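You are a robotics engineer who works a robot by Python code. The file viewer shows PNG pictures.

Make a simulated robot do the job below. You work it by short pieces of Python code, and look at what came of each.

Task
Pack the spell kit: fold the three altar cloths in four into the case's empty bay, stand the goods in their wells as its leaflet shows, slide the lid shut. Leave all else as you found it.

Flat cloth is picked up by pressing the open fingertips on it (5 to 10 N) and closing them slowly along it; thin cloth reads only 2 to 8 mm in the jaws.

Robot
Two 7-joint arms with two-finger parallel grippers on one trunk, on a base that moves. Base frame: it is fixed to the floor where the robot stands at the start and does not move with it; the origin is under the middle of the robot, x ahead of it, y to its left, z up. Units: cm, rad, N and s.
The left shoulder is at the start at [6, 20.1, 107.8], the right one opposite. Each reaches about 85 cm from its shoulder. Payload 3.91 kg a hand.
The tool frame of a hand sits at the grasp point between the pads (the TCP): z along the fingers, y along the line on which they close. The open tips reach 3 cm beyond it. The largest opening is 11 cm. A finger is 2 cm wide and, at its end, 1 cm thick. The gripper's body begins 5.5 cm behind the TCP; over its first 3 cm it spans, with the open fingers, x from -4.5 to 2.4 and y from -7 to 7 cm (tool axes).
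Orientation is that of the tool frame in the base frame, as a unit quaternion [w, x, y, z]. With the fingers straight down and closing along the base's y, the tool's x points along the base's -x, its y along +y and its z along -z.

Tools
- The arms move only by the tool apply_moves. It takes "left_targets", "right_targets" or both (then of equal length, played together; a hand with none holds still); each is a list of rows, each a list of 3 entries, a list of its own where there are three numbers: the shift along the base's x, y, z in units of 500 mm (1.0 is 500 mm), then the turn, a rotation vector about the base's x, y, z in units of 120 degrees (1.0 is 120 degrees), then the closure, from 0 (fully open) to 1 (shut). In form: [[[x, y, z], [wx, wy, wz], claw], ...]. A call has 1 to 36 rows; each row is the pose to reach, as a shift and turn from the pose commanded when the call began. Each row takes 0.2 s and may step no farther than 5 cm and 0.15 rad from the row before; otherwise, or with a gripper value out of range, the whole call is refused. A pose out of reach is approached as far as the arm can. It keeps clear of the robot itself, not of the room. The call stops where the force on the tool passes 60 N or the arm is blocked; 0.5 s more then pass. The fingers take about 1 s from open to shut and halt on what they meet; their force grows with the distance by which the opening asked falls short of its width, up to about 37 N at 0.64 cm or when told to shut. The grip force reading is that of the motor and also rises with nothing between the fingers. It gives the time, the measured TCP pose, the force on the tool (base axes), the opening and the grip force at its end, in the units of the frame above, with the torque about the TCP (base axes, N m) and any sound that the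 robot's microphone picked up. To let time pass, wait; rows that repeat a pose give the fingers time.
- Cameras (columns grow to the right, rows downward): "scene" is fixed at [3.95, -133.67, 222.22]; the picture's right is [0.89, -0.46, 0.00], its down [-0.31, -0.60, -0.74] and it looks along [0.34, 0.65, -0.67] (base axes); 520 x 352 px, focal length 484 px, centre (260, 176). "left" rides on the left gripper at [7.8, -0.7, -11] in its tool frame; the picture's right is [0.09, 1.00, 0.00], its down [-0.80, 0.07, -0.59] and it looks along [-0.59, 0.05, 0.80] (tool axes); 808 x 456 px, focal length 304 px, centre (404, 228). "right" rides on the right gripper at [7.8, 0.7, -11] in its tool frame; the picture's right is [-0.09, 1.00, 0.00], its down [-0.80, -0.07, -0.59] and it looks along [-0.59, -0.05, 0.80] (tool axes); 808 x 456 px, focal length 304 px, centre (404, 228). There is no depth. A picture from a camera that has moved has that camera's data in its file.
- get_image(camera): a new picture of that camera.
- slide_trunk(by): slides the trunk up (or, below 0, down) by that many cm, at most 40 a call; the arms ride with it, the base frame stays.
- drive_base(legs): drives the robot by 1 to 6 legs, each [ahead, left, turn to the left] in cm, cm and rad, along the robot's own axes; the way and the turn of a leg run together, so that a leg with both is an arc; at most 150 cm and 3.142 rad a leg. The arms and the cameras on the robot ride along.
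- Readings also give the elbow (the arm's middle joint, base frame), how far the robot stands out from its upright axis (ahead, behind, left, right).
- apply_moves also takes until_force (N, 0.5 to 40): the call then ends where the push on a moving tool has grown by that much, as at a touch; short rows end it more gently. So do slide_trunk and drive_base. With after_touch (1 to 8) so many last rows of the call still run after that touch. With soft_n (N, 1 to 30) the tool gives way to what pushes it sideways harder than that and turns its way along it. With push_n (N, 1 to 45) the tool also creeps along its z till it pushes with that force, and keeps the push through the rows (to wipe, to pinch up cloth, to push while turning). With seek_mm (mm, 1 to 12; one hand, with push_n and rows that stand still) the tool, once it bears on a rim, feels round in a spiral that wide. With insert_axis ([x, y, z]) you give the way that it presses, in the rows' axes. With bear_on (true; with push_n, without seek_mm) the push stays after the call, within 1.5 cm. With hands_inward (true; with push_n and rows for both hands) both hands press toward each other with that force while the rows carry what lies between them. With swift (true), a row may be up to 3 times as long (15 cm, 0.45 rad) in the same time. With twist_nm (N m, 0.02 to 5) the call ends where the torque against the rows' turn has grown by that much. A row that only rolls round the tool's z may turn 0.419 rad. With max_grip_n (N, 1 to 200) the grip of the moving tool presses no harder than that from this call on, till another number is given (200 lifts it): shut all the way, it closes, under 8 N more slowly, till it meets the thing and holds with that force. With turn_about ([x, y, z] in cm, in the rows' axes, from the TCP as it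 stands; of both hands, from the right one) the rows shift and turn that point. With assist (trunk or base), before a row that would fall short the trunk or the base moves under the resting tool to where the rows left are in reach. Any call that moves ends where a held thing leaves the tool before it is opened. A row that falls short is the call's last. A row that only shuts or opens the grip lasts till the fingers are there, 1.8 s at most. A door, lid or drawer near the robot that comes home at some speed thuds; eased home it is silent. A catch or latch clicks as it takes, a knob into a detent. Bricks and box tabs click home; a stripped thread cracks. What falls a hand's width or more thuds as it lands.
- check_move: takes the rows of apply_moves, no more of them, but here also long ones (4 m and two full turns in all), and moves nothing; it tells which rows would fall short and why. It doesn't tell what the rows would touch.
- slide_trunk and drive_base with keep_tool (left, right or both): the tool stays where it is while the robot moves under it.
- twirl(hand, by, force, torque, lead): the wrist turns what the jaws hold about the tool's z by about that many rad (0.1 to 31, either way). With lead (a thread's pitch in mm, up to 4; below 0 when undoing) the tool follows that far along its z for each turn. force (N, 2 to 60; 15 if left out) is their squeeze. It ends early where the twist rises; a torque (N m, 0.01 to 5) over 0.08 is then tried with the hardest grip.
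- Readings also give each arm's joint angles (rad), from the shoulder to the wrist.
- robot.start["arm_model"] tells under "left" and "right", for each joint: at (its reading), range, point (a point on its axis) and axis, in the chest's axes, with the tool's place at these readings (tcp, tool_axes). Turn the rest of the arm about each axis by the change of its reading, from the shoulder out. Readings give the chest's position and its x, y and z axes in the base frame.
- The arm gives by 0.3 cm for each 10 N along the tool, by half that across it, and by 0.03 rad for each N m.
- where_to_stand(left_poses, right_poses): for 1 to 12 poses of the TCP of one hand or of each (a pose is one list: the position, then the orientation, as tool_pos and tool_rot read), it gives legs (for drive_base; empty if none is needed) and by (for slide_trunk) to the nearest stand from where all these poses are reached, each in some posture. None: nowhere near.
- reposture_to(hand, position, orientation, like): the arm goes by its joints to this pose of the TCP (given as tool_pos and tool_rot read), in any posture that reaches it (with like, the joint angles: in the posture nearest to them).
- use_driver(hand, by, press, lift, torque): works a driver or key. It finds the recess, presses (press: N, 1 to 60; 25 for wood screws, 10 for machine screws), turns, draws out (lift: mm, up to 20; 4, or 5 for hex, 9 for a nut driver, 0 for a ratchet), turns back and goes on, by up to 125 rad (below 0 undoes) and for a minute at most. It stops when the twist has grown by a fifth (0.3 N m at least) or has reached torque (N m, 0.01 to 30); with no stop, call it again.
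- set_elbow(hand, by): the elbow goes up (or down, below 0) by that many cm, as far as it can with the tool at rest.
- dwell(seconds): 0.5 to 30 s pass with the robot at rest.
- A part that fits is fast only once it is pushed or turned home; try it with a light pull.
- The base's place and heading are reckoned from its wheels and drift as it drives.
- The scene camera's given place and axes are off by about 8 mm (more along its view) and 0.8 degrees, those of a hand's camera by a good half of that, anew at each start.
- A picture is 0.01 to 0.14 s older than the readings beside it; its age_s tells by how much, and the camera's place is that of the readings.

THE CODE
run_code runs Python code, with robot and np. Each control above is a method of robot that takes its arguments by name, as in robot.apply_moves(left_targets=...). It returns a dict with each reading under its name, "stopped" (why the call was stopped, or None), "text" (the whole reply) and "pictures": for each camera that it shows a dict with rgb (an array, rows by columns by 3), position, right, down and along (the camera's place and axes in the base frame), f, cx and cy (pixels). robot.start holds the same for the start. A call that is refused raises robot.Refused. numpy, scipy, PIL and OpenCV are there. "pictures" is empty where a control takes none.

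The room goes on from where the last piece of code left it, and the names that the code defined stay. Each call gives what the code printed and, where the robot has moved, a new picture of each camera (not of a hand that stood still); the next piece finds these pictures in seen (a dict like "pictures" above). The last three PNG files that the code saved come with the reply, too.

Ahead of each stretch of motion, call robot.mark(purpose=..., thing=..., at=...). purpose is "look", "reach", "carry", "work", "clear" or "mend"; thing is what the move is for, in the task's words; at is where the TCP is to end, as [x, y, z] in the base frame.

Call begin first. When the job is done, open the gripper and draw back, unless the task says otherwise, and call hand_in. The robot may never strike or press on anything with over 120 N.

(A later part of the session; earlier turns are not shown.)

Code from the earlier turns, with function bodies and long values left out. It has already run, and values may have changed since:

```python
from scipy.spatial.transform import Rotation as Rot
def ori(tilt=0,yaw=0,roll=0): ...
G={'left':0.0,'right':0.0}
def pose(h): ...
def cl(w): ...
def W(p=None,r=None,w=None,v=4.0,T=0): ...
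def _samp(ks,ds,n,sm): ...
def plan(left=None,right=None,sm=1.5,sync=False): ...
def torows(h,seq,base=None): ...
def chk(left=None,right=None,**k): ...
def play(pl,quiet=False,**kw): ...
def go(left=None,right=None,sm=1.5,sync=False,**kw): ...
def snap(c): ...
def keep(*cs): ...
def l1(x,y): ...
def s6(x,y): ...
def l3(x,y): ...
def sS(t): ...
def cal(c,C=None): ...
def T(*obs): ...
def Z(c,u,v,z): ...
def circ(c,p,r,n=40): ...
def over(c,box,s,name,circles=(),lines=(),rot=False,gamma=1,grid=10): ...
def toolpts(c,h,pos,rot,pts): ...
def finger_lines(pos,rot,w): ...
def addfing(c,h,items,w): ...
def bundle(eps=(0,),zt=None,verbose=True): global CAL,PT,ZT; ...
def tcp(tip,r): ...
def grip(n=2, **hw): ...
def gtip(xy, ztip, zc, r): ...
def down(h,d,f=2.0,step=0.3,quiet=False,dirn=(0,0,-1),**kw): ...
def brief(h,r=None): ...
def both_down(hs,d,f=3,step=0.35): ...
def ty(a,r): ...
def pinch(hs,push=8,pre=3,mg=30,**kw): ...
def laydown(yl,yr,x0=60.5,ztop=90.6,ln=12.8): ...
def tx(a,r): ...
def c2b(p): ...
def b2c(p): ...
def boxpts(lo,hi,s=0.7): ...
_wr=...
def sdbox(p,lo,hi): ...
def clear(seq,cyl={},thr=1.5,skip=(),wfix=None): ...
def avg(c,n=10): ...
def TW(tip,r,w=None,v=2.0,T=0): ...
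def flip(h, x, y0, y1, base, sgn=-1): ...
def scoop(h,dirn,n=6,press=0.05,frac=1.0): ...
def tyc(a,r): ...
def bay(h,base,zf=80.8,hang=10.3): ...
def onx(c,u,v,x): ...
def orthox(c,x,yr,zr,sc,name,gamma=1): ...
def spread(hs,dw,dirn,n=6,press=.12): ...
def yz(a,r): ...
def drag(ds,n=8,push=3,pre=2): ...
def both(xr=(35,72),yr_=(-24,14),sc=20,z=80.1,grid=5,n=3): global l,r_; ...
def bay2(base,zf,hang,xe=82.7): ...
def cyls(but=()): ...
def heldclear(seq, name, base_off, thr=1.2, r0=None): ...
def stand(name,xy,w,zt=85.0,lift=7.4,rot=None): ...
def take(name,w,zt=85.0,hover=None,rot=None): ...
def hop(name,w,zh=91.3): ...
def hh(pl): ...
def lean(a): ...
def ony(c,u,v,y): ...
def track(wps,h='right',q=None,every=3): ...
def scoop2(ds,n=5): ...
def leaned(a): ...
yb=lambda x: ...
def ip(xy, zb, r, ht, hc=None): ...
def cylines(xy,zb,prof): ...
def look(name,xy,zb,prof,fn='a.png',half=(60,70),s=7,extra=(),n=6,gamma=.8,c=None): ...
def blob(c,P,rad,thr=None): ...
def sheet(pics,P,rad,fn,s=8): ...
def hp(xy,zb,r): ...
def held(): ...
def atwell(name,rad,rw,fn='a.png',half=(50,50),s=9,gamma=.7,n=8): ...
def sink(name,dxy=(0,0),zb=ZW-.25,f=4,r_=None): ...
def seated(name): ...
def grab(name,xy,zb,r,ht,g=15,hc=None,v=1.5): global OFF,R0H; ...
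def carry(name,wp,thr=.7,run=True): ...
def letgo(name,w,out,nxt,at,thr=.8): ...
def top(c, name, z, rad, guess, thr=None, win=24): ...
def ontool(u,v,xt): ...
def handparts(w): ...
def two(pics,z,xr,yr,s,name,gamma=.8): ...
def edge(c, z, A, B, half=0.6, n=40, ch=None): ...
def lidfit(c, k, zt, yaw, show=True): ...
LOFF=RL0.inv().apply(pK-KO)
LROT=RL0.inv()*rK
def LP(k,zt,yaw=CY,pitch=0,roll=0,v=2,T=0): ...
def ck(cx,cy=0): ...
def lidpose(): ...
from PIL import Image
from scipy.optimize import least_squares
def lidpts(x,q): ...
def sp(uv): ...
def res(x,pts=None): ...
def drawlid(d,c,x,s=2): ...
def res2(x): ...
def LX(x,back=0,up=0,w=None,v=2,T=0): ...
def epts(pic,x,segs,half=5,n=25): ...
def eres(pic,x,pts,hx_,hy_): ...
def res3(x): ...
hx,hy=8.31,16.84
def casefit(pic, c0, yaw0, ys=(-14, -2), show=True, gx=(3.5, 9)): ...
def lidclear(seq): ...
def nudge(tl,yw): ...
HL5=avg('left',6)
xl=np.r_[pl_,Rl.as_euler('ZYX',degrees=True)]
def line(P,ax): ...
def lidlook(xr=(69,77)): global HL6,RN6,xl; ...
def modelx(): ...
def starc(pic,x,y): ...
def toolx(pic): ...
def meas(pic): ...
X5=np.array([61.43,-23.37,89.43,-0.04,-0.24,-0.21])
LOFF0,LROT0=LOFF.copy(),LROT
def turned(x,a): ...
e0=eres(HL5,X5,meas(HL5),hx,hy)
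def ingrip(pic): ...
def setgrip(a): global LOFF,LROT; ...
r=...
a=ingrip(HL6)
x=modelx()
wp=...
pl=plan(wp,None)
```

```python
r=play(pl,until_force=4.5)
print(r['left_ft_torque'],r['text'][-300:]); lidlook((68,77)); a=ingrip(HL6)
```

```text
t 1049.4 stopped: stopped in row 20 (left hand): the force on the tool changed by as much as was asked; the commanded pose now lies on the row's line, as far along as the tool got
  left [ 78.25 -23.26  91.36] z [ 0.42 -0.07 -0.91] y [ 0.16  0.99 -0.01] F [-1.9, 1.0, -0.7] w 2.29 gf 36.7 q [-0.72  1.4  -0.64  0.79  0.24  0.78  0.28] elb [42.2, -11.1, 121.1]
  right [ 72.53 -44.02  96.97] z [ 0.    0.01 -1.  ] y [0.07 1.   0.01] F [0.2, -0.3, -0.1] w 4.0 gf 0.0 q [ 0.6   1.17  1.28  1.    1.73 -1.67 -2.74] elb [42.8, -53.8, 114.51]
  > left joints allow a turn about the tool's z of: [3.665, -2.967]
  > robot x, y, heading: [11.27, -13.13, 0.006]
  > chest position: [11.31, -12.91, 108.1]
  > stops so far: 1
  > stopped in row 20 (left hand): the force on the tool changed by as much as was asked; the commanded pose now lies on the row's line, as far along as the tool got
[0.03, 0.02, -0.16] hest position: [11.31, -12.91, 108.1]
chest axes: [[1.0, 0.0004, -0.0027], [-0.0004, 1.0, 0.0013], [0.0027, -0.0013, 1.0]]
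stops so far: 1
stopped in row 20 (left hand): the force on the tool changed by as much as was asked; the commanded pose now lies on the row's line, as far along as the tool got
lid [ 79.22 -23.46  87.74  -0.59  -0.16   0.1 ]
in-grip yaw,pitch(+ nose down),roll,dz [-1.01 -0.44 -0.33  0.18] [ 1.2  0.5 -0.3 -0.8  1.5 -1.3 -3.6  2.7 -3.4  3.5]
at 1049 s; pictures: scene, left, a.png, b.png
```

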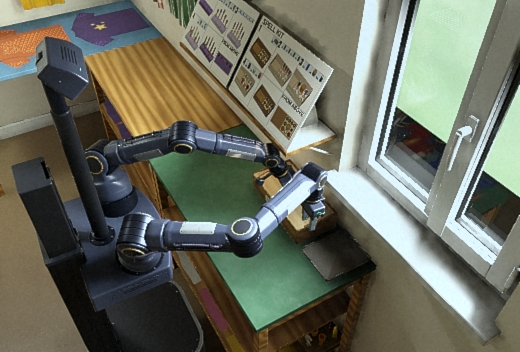

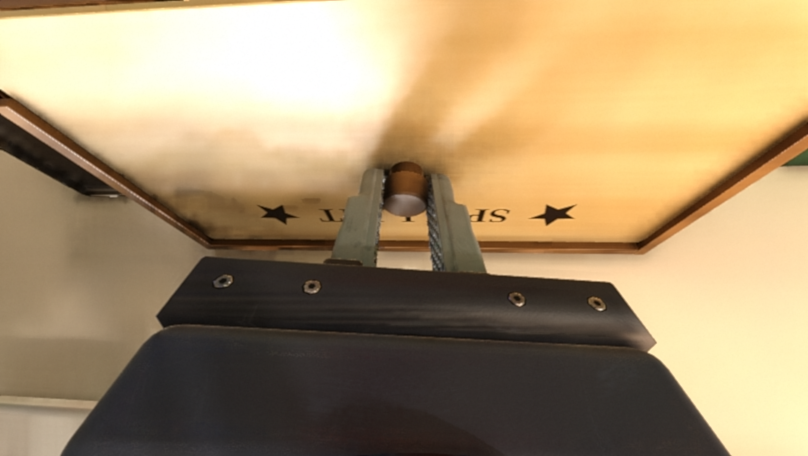

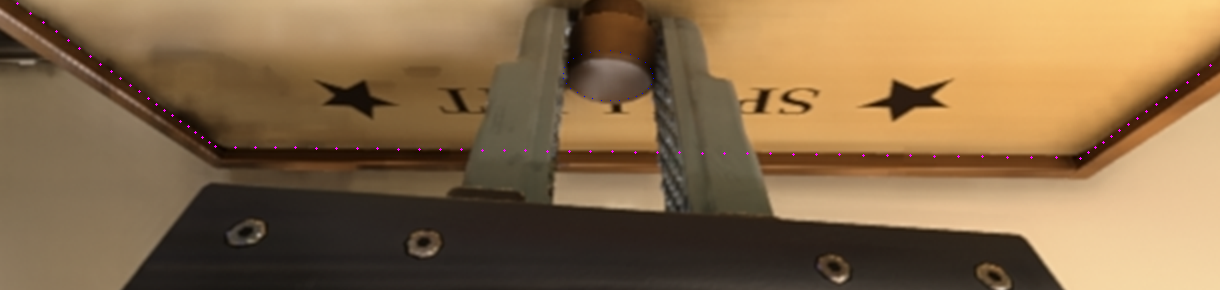

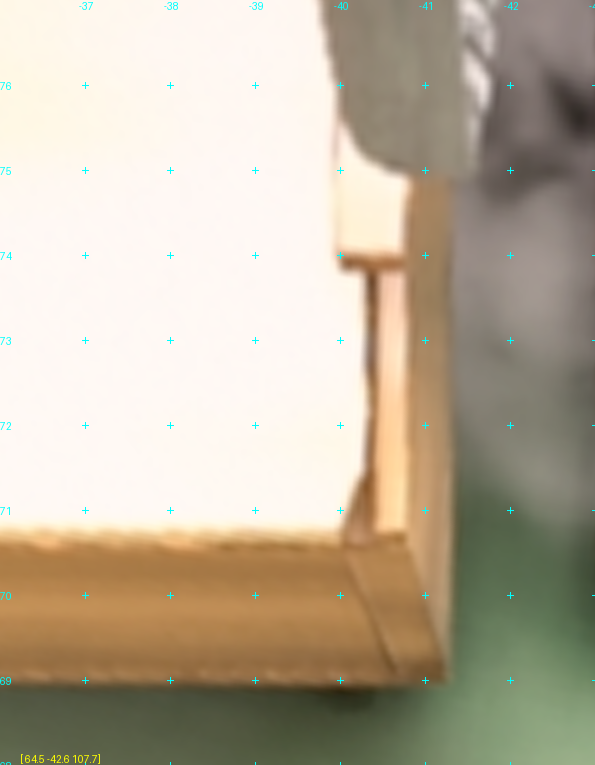

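```python
p0,r0=pose('left'); p1,r1=pose('right')
wl=[W(p0+[-2.5,.3,1.0],r0,v=1),W(p0+[-9,2,4.5],r0,v=2.5),W([57,-12,104],ori(25,-10),v=3.5)]
wr=[W(p1+[-3,-.5,1.5],ori(3,-5),v=1.2),W([58,-44,104],ori(18,4),w=5,v=2.8)]
g0=G['left']; G['left']=cl(4.6)
pl=plan(wl,wr); print(clear(pl['left'],thr=4,skip=('front','div','insert','floor')),clear(pl['right'],thr=4),hh(pl)); chk(wl,wr); G['left']=g0
```

```text
{('wrist', 'shelf'): (1.86, 3)} {} 7.36
13 rows: every row is in reach
at 1049 s; pictures: scene
```

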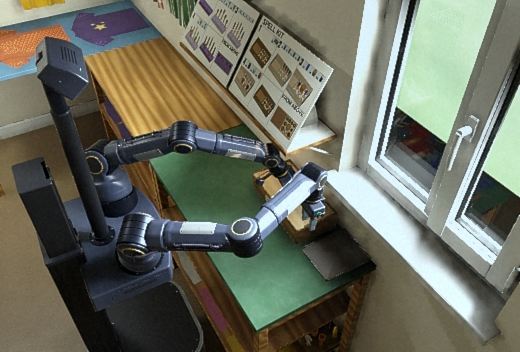

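```python
wl=[W(p0+[-3,.3,.8],r0,v=1),W(p0+[-9.5,2,3],r0,v=2.5),W([57,-10,103],ori(25,-12),v=3.5)]
G['left']=cl(4.6); print(clear(plan(wl,wr)['left'],thr=4,skip=('front','div','insert','floor'))); G['left']=g0
robot.mark(purpose='clear',thing='lid',at=[57.,-10.,103.])
r=grip(n=1,left=4.6,quiet=True); print(r['left_width'],r['left_force'])
r=go(wl,wr)
FL,FR,FS=avg('left',6),avg('right',6),avg('scene',6)
Image.fromarray(FL['rgb'][::-1,::-1]).resize((1616,912),Image.LANCZOS).save('/tmp/a.png')
Image.fromarray(FR['rgb'][::-1,::-1]).resize((1616,912),Image.LANCZOS).save('/tmp/b.png')
Image.fromarray(FS['rgb']).resize((1300,880),Image.LANCZOS).save('/tmp/c.png')
```

```text
{('wrist', 'shelf'): (2.26, 2)}
4.59 [-0.1, -0.1, -0.1]
t 1053.5 stopped: None
  left [ 56.91  -9.95 102.98] z [ 0.41 -0.08 -0.91] y [0.21 0.98 0.  ] F [0.1, 0.2, 0.1] w 4.59 gf 0.0 q [-1.18  0.62 -0.83  1.92  0.05  0.51  0.19] elb [24.5, -0.1, 140.1]
  right [ 57.97 -44.01 104.01] z [ 0.31  0.02 -0.95] y [-0.07  1.    0.  ] F [0.0, -0.2, 0.3] w 5.12 gf 0.0 q [ 1.19  0.88  1.67  1.84  1.81 -1.43 -2.56] elb [26.8, -63.0, 119.9]
  > left joints allow a turn about the tool's z of: [4.014, -3.665]
  > right joints allow a turn about the tool's z of: [5.934, -0.349]
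  > robot x, y, heading: [11.27, -13.14, 0.006]
  > chest position: [11.19, -12.89, 108.02]
  > stops so far: 1
at 1054 s; pictures: scene, right, left, a.png, b.png, c.png
```

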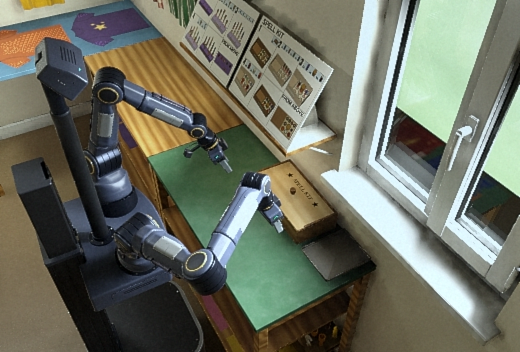

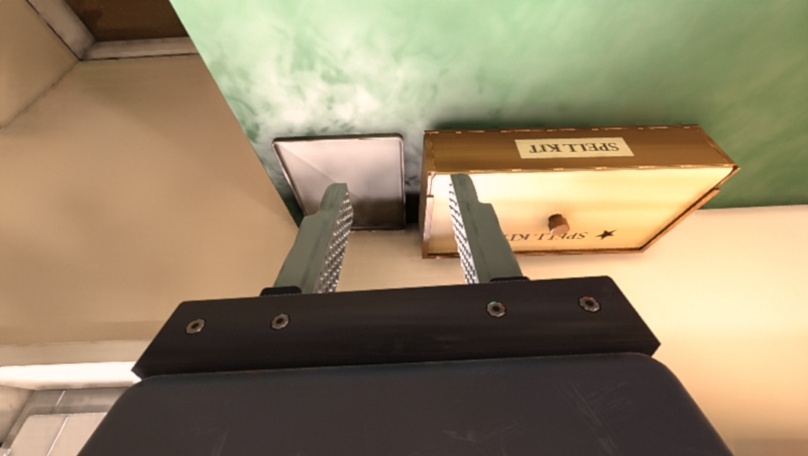

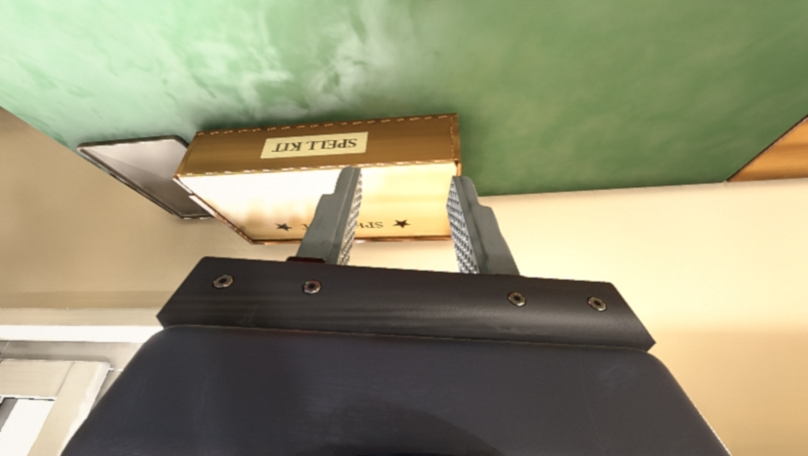

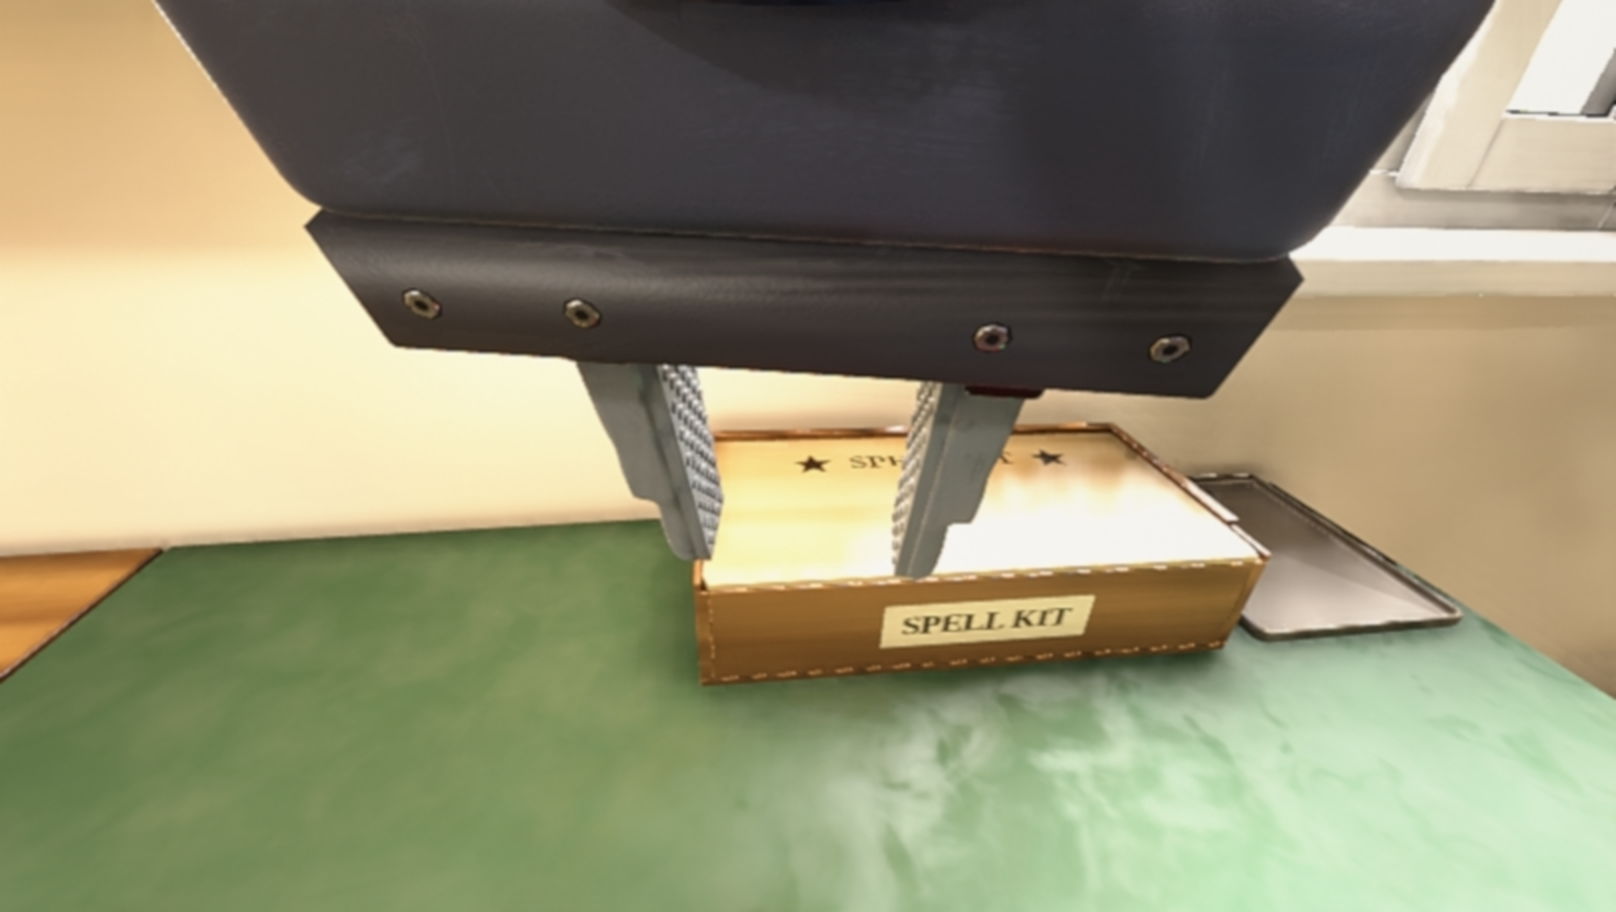

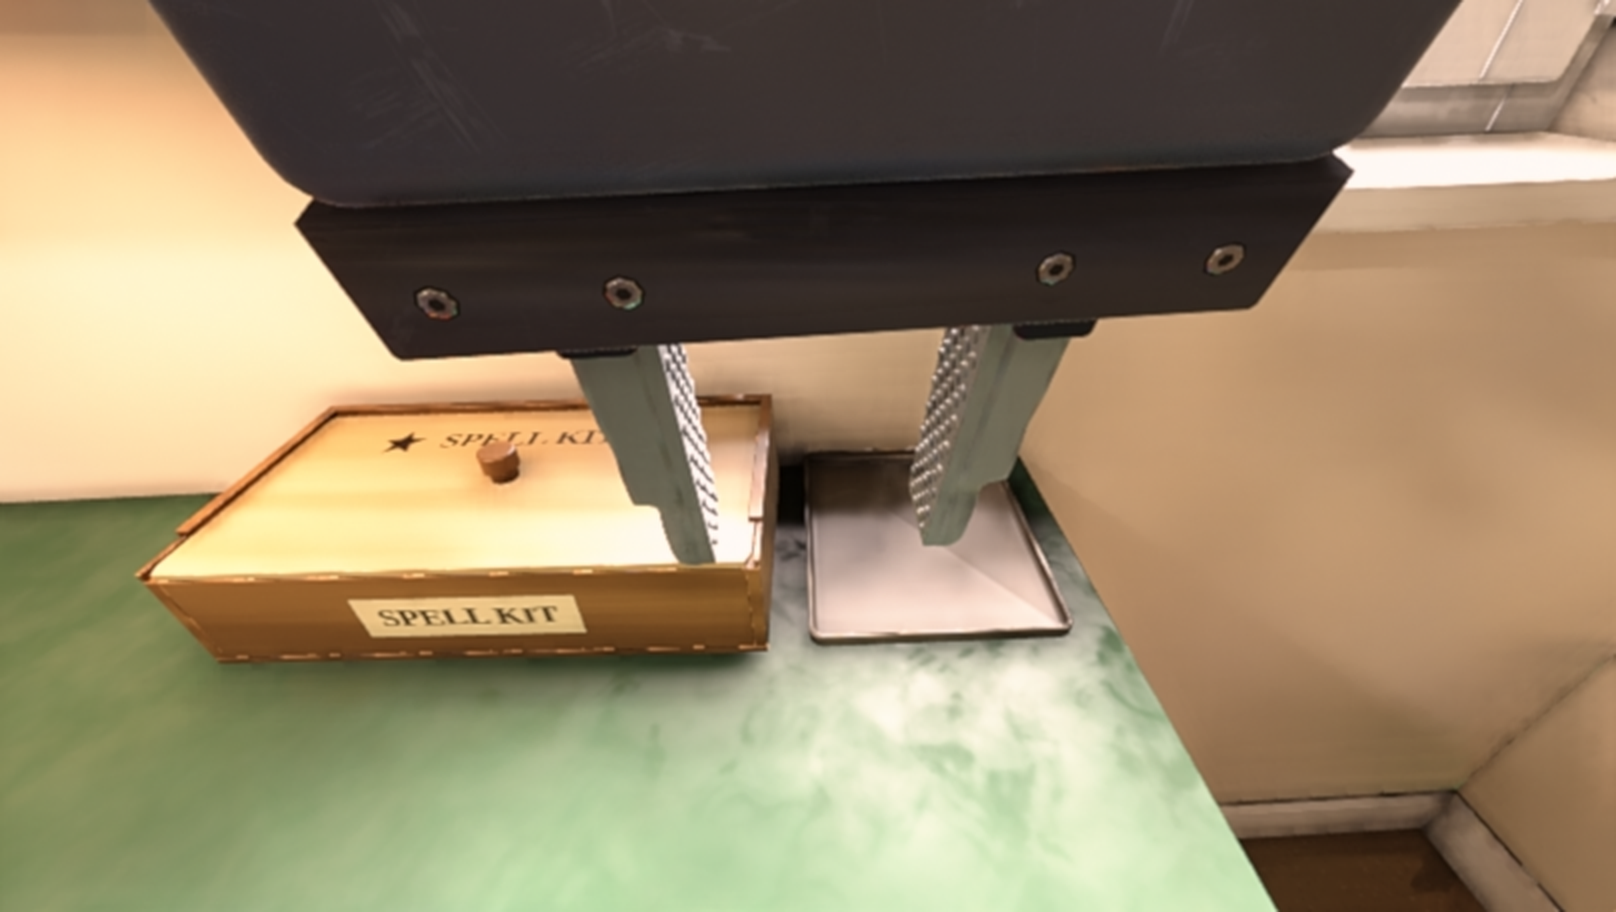

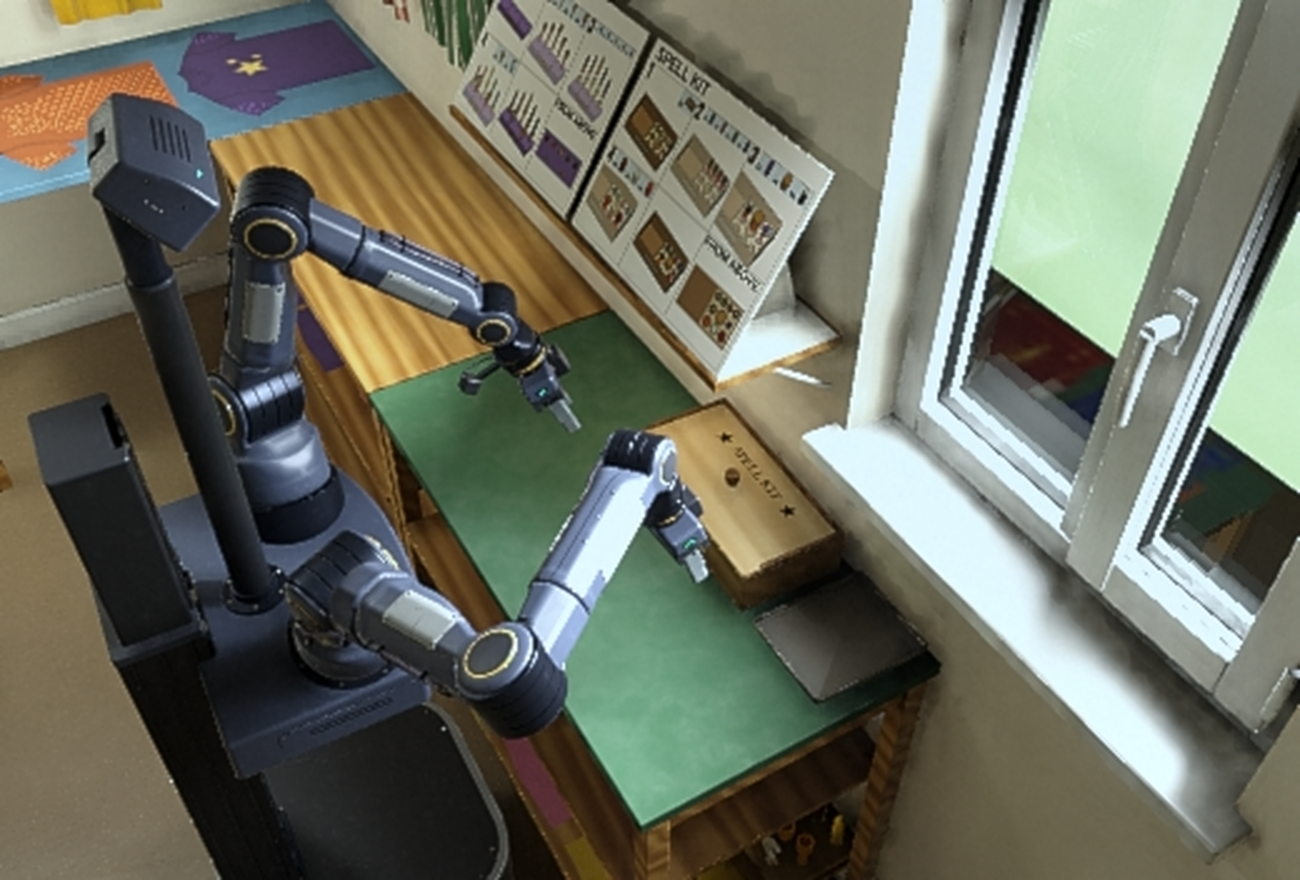

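```python
a=Image.fromarray(robot.start['pictures']['scene']['rgb']).resize((780,528),Image.LANCZOS); b=Image.fromarray(FS['rgb']).resize((780,528),Image.LANCZOS)
out=Image.new('RGB',(1560,528)); out.paste(a,(0,0)); out.paste(b,(780,0)); out.save('/tmp/a.png')
a=Image.fromarray(robot.start['pictures']['scene']['rgb']).crop((240,140,390,300)).resize((750,800),Image.LANCZOS); b=Image.fromarray(FS['rgb']).crop((240,140,390,300)).resize((750,800),Image.LANCZOS)
out=Image.new('RGB',(1500,800)); out.paste(a,(0,0)); out.paste(b,(750,0)); out.save('/tmp/b.png')
two([FR],87.7,(66,92),(-44,-3),28,'/tmp/c.png')
```

```text
at 1054 s; pictures: a.png, b.png, c.png
```

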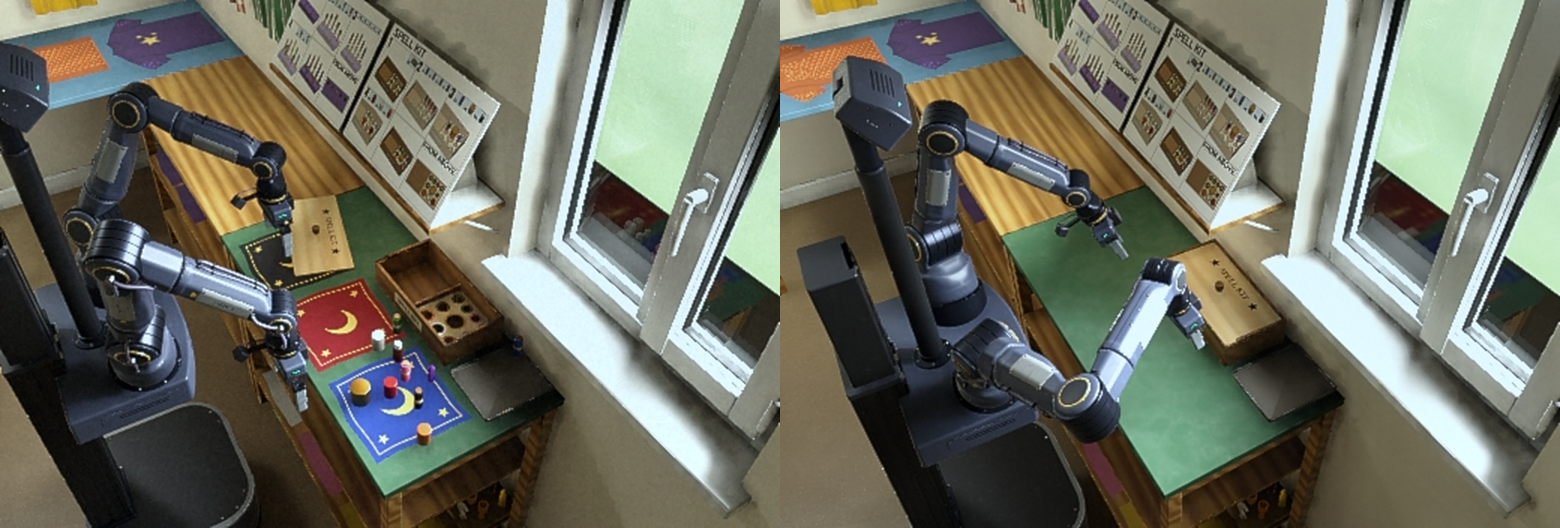

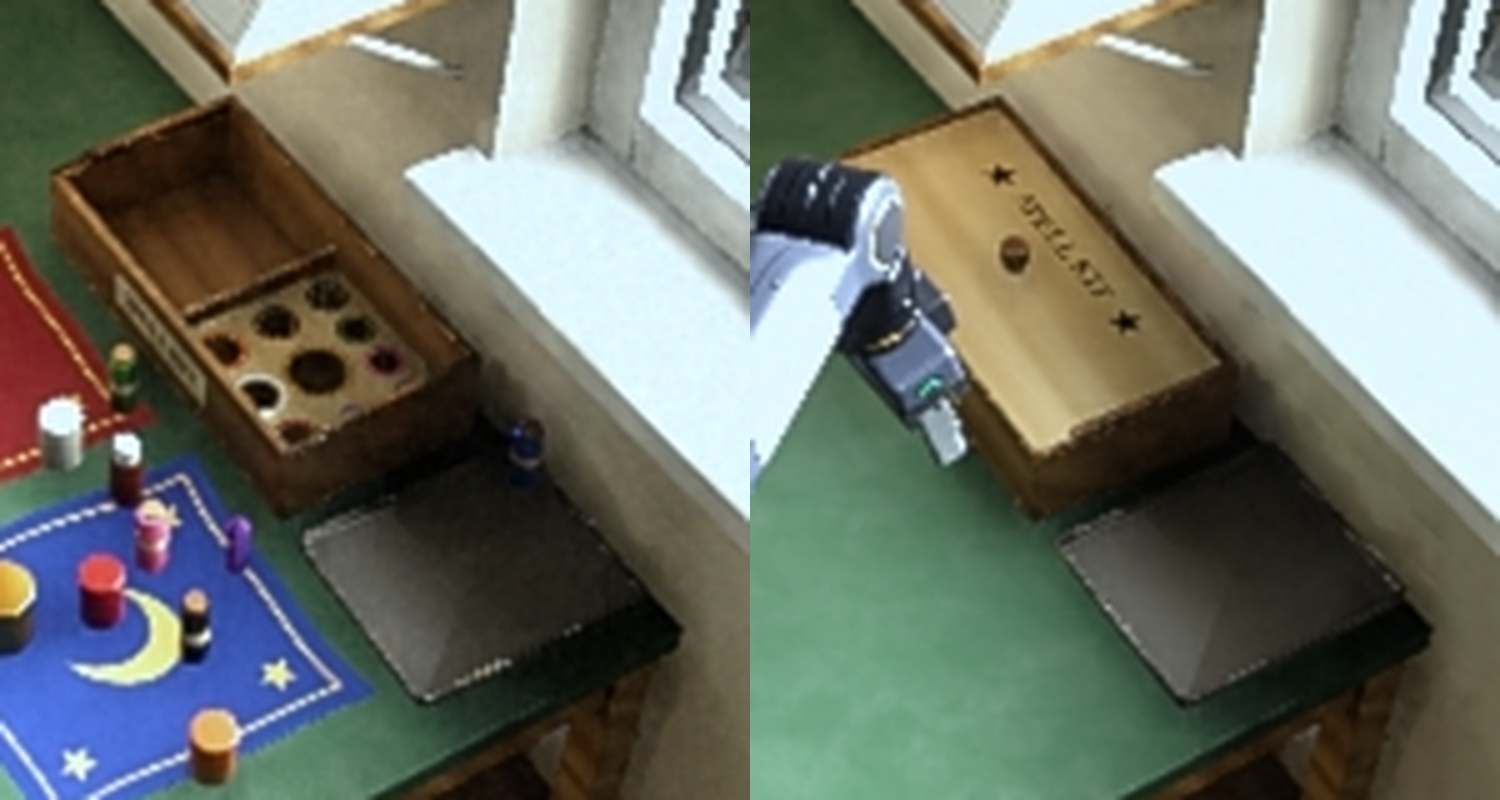

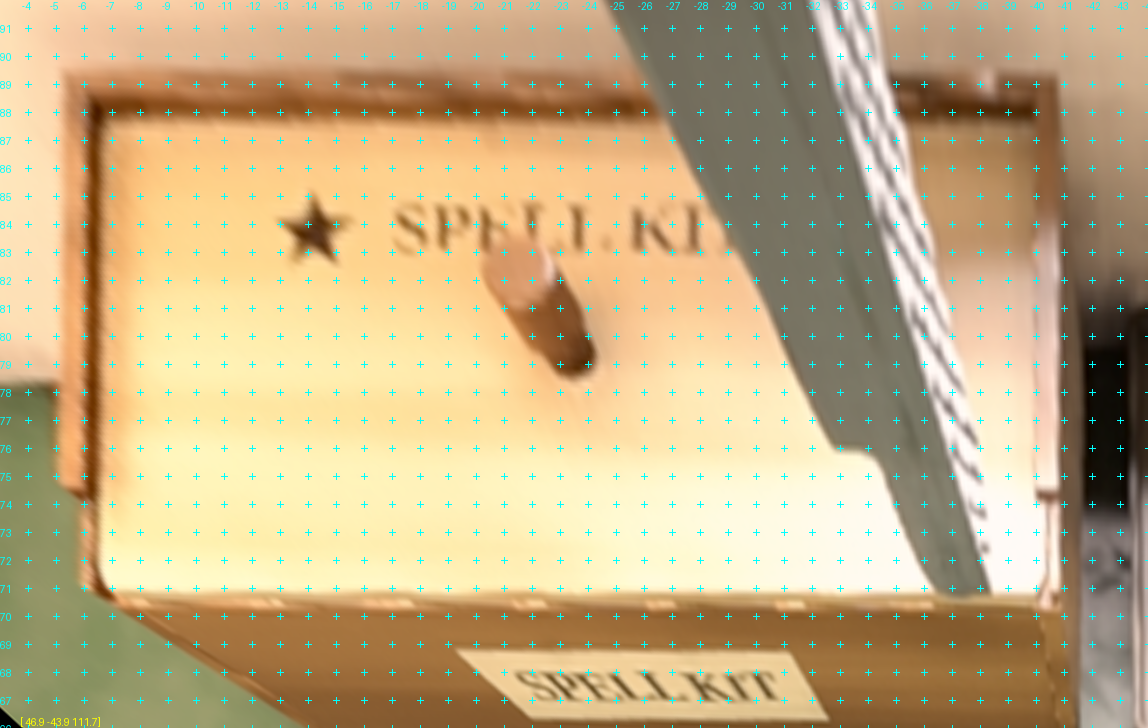

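Request:
hand_in()

```text
Handed in.
```

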